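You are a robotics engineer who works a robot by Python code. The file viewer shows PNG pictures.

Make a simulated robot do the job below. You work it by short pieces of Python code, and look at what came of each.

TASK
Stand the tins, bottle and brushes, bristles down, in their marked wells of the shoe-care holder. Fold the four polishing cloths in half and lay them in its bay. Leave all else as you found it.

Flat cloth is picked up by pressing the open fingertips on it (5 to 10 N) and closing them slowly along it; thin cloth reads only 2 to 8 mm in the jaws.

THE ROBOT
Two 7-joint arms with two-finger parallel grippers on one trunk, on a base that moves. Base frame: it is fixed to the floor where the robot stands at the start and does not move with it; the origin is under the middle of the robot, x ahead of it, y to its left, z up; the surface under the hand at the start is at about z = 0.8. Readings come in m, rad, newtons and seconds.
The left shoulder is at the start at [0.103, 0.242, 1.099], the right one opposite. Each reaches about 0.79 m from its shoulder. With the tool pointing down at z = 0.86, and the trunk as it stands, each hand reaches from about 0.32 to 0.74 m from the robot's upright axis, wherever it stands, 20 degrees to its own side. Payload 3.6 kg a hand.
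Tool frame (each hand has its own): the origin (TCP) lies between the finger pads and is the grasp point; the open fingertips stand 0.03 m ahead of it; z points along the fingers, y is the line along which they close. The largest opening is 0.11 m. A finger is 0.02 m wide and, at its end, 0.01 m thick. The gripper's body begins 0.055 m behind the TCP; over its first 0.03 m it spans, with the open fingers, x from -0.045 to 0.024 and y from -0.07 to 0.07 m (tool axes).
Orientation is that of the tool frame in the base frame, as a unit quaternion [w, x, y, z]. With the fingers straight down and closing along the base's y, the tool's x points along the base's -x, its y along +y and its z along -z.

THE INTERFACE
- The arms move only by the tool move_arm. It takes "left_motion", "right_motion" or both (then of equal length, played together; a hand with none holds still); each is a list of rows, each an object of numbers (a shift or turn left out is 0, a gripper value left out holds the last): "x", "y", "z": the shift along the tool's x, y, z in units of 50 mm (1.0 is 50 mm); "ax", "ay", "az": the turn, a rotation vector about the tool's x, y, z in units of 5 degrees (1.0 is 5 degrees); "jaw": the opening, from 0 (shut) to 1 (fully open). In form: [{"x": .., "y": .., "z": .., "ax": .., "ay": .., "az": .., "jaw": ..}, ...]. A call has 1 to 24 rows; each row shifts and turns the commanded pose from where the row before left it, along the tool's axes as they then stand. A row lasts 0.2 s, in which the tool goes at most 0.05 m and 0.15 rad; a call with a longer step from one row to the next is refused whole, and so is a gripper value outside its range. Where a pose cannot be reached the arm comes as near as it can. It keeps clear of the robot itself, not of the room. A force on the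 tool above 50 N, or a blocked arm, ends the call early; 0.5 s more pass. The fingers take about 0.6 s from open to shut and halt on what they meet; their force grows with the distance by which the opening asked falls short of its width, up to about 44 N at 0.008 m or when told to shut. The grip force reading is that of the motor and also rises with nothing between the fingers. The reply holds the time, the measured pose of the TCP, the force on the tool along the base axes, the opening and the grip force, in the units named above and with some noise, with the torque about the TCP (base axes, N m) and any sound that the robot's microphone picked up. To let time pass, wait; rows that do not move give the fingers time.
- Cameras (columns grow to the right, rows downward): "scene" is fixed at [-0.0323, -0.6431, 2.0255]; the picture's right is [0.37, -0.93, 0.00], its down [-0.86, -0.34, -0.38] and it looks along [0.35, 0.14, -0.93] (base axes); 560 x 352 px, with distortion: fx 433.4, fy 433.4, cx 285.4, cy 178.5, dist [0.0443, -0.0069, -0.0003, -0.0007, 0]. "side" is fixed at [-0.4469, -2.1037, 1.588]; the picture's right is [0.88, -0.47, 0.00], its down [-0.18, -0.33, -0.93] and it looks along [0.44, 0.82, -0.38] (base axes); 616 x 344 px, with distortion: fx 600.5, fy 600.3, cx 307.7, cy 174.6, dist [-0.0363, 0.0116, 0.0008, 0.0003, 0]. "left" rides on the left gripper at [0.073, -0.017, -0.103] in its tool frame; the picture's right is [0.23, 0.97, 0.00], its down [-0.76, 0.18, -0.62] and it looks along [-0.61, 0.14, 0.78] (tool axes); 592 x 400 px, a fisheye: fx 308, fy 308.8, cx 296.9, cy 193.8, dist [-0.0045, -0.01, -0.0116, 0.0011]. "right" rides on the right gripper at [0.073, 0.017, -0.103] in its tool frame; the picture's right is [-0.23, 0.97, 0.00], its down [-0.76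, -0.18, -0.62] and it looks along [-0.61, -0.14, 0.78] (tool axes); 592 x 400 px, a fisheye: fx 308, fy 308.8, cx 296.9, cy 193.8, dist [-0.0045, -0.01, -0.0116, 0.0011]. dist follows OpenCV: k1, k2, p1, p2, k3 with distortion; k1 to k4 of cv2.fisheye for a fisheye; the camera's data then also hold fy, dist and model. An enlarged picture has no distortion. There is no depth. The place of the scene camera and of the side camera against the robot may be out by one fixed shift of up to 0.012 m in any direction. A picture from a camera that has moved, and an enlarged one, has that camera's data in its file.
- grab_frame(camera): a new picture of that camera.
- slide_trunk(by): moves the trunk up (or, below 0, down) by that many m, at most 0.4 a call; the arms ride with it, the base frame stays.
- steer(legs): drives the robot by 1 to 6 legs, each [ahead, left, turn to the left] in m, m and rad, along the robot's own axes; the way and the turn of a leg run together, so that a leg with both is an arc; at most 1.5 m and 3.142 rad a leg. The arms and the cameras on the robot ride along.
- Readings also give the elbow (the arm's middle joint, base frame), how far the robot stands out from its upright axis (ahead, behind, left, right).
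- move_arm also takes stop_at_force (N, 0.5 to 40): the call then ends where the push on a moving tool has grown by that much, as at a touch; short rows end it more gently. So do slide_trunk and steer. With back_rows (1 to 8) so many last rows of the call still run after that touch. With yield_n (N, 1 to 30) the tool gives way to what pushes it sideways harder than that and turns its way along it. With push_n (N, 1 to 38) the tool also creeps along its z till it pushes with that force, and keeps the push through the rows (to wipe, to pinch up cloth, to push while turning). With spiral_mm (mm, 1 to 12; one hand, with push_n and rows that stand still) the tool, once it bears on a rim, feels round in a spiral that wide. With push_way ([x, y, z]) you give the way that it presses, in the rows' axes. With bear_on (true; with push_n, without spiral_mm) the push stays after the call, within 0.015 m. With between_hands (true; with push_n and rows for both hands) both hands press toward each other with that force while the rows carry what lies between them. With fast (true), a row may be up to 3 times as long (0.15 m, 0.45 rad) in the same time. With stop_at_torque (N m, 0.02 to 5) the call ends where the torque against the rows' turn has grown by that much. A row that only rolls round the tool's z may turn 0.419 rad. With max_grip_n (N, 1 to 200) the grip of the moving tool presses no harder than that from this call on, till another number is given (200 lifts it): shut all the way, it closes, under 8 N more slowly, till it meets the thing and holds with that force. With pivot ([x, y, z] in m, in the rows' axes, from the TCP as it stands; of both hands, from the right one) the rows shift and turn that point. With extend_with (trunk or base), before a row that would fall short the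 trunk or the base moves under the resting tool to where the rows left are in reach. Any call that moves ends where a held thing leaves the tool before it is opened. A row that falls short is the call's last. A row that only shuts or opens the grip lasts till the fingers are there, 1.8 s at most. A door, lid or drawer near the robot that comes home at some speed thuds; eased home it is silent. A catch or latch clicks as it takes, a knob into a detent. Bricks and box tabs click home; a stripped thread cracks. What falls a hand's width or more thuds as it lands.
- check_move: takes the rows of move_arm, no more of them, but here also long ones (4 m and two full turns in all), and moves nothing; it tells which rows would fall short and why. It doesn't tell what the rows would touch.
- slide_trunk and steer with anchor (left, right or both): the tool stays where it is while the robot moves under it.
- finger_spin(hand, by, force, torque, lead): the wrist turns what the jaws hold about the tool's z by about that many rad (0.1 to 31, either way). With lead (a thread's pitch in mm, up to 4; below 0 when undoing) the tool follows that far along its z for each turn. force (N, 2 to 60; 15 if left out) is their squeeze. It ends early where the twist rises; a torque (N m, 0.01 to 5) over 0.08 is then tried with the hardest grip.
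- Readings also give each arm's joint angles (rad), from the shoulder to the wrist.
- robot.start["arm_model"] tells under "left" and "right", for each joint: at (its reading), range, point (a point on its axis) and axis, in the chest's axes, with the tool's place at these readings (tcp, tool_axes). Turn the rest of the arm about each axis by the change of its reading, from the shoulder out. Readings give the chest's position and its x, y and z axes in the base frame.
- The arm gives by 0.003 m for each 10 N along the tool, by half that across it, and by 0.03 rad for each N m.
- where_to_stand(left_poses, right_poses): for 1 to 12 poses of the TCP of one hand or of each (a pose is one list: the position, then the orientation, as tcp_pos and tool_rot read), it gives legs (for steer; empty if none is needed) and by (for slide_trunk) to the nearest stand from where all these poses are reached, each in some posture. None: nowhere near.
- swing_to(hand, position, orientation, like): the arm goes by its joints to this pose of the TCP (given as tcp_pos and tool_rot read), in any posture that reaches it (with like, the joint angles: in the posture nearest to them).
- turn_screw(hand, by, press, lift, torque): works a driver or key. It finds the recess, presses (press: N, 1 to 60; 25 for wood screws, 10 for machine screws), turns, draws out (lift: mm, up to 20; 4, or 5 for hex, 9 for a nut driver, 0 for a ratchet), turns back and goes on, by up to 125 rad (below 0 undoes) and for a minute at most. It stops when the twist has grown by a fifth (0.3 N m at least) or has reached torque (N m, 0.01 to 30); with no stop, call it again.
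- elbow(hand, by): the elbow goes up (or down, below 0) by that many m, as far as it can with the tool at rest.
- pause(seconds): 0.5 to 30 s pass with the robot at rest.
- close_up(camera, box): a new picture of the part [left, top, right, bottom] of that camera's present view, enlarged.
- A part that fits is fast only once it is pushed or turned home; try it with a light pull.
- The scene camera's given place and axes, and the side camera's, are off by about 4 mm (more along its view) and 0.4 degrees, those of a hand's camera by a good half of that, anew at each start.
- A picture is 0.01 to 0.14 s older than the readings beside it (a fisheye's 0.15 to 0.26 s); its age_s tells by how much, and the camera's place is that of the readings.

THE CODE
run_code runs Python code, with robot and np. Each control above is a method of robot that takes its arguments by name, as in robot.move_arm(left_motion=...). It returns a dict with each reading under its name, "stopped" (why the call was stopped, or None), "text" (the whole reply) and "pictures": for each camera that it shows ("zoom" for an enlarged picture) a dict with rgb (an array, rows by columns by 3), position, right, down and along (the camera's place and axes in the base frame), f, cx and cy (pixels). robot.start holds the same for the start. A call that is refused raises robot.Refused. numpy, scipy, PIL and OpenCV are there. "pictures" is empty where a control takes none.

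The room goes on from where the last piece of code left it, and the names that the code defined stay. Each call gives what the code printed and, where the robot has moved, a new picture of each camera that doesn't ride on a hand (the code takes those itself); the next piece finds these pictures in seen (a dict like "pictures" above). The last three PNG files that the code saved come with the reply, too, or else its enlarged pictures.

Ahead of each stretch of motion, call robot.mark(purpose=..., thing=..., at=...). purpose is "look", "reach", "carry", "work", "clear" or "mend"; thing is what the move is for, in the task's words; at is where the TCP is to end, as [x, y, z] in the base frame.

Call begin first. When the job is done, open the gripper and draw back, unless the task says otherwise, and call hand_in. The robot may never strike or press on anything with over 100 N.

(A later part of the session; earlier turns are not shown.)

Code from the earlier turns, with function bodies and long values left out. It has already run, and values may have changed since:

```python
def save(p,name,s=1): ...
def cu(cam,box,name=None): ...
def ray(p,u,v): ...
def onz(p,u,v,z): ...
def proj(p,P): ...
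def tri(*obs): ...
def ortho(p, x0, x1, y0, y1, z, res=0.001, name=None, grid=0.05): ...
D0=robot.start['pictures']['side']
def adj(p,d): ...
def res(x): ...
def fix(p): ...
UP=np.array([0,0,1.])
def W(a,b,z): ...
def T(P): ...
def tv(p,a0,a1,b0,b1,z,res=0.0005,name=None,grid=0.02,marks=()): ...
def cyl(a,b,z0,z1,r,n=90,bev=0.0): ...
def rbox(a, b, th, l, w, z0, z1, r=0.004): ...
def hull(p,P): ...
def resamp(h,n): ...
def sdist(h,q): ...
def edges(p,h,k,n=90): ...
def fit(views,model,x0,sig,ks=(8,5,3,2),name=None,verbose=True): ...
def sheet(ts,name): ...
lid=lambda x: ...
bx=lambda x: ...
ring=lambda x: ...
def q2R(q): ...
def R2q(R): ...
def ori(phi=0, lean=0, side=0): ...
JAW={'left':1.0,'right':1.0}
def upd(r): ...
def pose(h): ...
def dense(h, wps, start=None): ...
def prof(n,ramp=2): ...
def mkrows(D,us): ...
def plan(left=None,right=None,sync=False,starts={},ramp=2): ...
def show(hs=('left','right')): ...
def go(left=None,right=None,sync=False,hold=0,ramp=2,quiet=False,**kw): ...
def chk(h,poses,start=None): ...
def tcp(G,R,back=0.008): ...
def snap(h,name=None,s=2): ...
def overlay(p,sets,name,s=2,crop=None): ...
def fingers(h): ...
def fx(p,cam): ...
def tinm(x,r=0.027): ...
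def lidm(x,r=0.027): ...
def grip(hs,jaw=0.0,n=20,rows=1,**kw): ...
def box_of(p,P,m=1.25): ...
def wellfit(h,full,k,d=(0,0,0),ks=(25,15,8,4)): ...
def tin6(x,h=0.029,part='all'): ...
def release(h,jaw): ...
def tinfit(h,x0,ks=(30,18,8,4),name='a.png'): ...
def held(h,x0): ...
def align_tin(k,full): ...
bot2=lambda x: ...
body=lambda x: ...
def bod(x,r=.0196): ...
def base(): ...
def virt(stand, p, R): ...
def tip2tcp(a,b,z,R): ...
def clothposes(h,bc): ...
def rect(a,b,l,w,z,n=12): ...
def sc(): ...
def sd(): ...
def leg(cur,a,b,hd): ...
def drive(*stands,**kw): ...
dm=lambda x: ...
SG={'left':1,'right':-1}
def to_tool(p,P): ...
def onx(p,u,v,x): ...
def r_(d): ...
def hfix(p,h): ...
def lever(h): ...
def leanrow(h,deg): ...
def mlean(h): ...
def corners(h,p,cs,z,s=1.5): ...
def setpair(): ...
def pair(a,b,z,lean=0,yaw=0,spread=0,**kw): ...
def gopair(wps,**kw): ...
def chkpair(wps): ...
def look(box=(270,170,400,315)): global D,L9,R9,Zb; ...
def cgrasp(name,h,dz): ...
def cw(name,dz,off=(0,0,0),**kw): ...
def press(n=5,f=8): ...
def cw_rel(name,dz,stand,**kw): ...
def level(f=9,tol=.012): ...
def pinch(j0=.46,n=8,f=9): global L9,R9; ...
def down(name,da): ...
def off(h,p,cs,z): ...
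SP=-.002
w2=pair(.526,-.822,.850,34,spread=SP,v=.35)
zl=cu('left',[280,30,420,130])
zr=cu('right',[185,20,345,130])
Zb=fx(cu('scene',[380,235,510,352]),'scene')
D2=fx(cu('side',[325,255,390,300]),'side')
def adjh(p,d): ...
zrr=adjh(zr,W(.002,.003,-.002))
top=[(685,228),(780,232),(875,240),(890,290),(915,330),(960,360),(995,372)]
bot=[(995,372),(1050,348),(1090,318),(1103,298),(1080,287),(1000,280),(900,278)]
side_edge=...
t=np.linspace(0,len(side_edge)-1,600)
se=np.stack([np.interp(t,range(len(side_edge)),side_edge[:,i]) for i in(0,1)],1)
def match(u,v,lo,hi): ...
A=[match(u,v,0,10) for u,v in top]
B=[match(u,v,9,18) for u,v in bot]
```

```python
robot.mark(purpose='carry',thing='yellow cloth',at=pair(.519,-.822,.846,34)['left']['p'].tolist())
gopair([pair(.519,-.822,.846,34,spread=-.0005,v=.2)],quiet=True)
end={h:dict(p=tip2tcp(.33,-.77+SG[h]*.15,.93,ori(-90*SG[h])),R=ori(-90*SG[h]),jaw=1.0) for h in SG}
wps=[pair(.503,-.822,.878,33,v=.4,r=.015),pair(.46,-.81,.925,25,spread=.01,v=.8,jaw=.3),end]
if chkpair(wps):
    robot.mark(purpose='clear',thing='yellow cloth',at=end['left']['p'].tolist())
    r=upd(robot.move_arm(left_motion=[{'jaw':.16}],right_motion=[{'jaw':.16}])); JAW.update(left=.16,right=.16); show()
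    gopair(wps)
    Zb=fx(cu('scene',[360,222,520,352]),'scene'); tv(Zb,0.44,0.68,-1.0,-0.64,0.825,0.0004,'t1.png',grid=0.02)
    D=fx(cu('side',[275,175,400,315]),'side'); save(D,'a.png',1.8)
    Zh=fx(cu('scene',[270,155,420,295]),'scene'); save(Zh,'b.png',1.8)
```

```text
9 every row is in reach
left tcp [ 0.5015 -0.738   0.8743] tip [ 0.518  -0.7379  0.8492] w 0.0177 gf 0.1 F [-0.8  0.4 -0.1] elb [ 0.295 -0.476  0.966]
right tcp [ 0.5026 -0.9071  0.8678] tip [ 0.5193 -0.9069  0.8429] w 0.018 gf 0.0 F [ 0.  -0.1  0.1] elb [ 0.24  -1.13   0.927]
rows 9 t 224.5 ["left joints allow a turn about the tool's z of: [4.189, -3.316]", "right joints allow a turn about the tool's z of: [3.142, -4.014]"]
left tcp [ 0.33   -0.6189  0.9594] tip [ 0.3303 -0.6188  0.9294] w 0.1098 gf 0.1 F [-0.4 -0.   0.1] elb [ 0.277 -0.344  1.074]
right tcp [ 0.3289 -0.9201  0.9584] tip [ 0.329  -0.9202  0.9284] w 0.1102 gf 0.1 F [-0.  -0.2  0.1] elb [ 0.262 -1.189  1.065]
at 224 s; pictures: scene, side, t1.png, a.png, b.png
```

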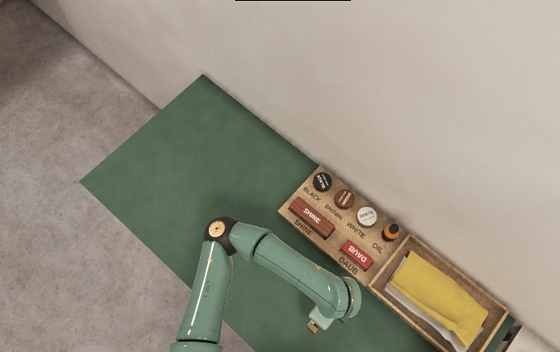

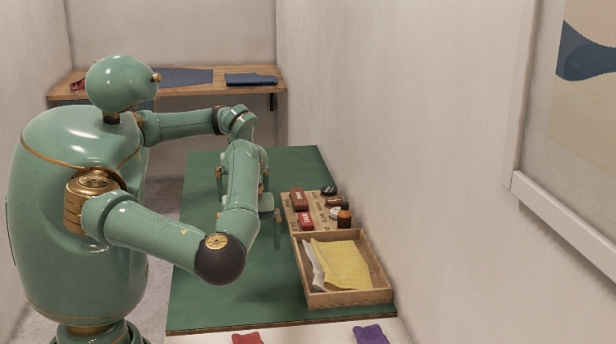

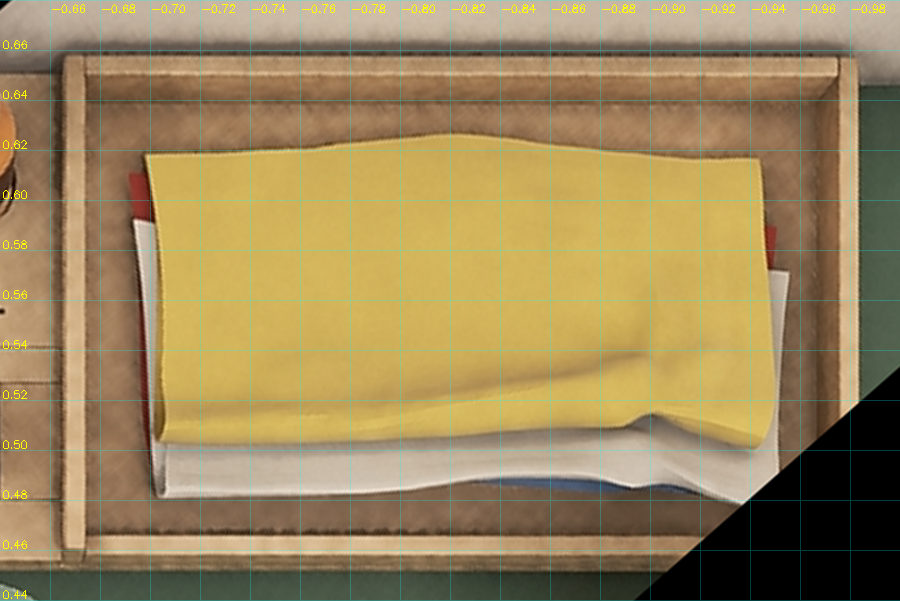

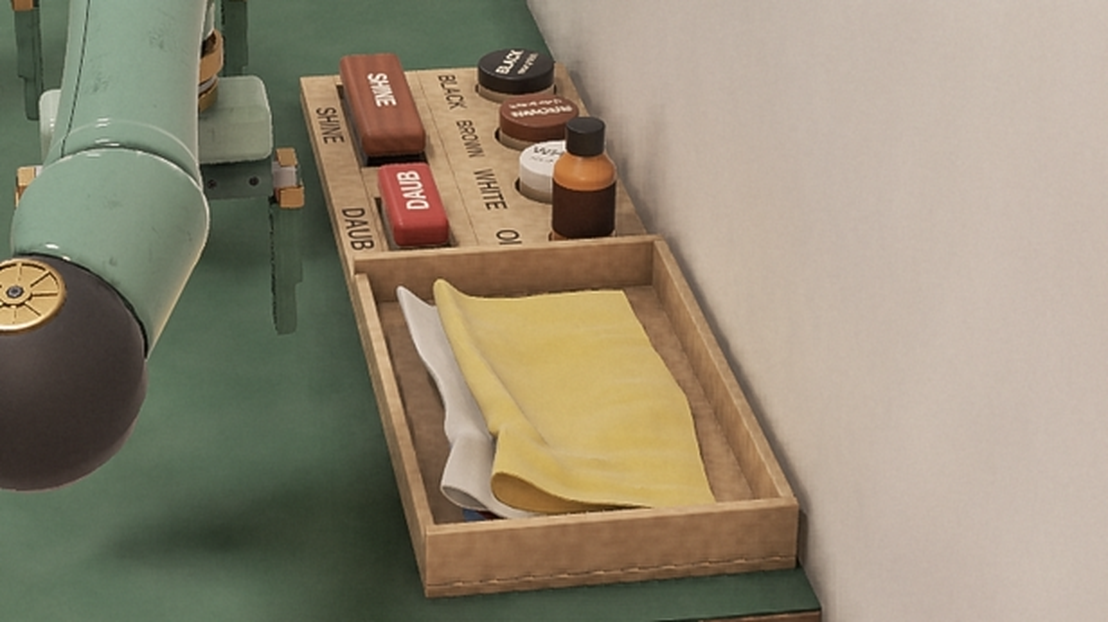

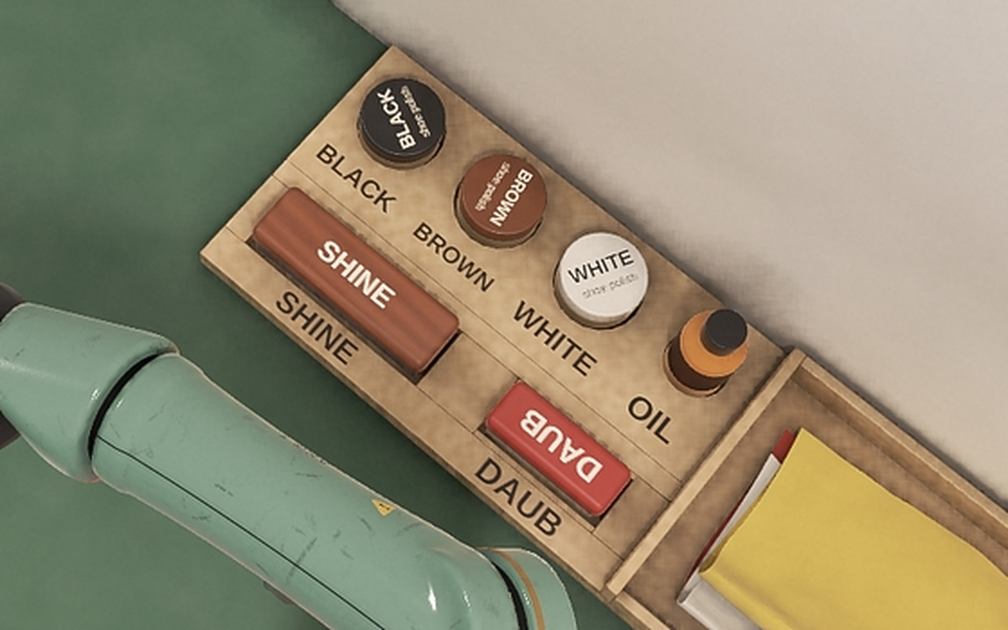

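```python
R9=snap('right'); L9=snap('left')
bayP=np.vstack([rect(.555,-.822,.30,.18,z) for z in(.806,.845)])
zr=cu('right',[0,60,170,290]); zl=cu('left',[400,150,592,330]); save(np.hstack([zr['rgb'],zl['rgb']]),'a.png')
def sc_pt(a,b,z=.825): return proj(Zb,W(a,b,z))[0]
for nm,ab,uv in(('yellow fold left',(.503,-.705),(438,280)),('yellow fold right',(.501,-.942),(494,478)),('yellow pinch bump',(.515,-.902),(498,432)),('white fold left',(.482,-.703),(399,288))):
    X,e=tri((Zb,*sc_pt(*ab)),(D,uv[0]/1.8,uv[1]/1.8)); print(nm,T(X),e)
save(np.hstack([D0['rgb'],robot.grab_frame(camera='side')['pictures']['side']['rgb']]),'b.png')
```

```text
yellow fold left [ 0.5024 -0.7044  0.835 ] [0.0021, 0.0021]
yellow fold right [ 0.4979 -0.9381  0.8397] [0.0008, 0.0008]
yellow pinch bump [ 0.5089 -0.8976  0.8434] [0.001, 0.001]
white fold left [ 0.4807 -0.7027  0.8309] [0.0001, 0.0001]
at 224 s; pictures: a.png, b.png
```

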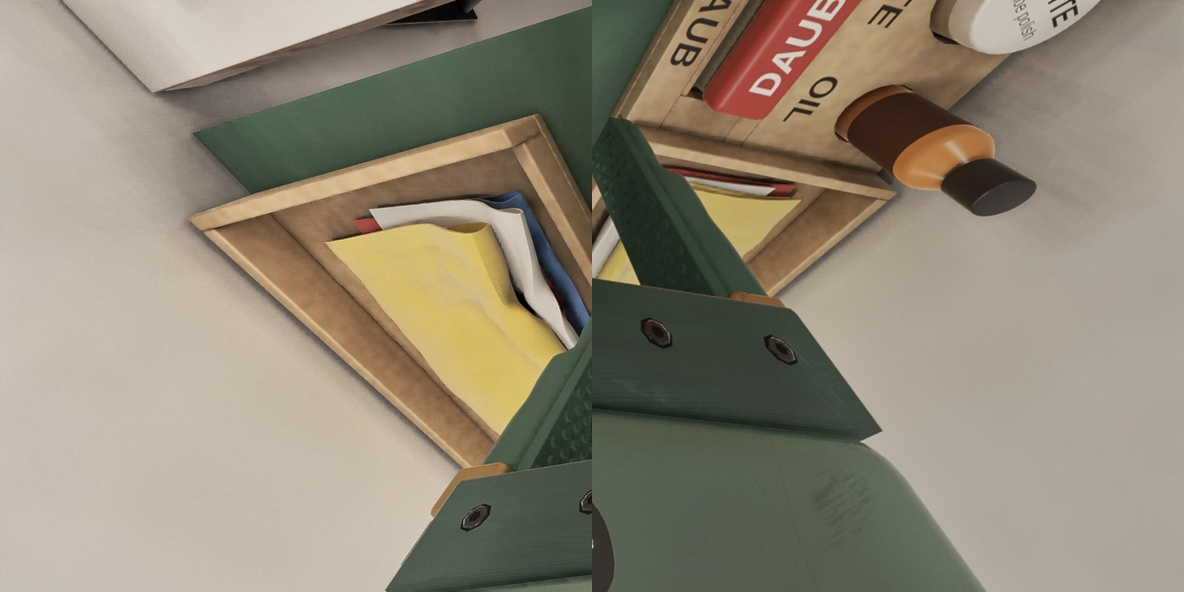

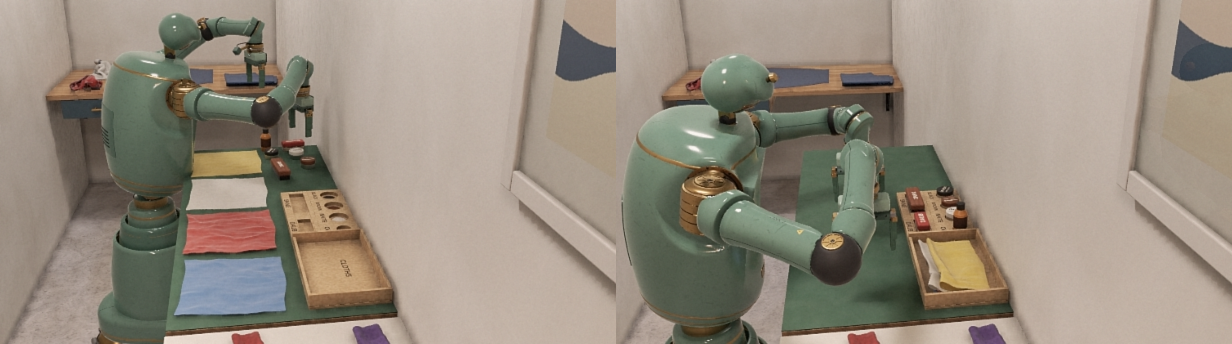

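Request:
hand_in()

```text
Handed in.
```

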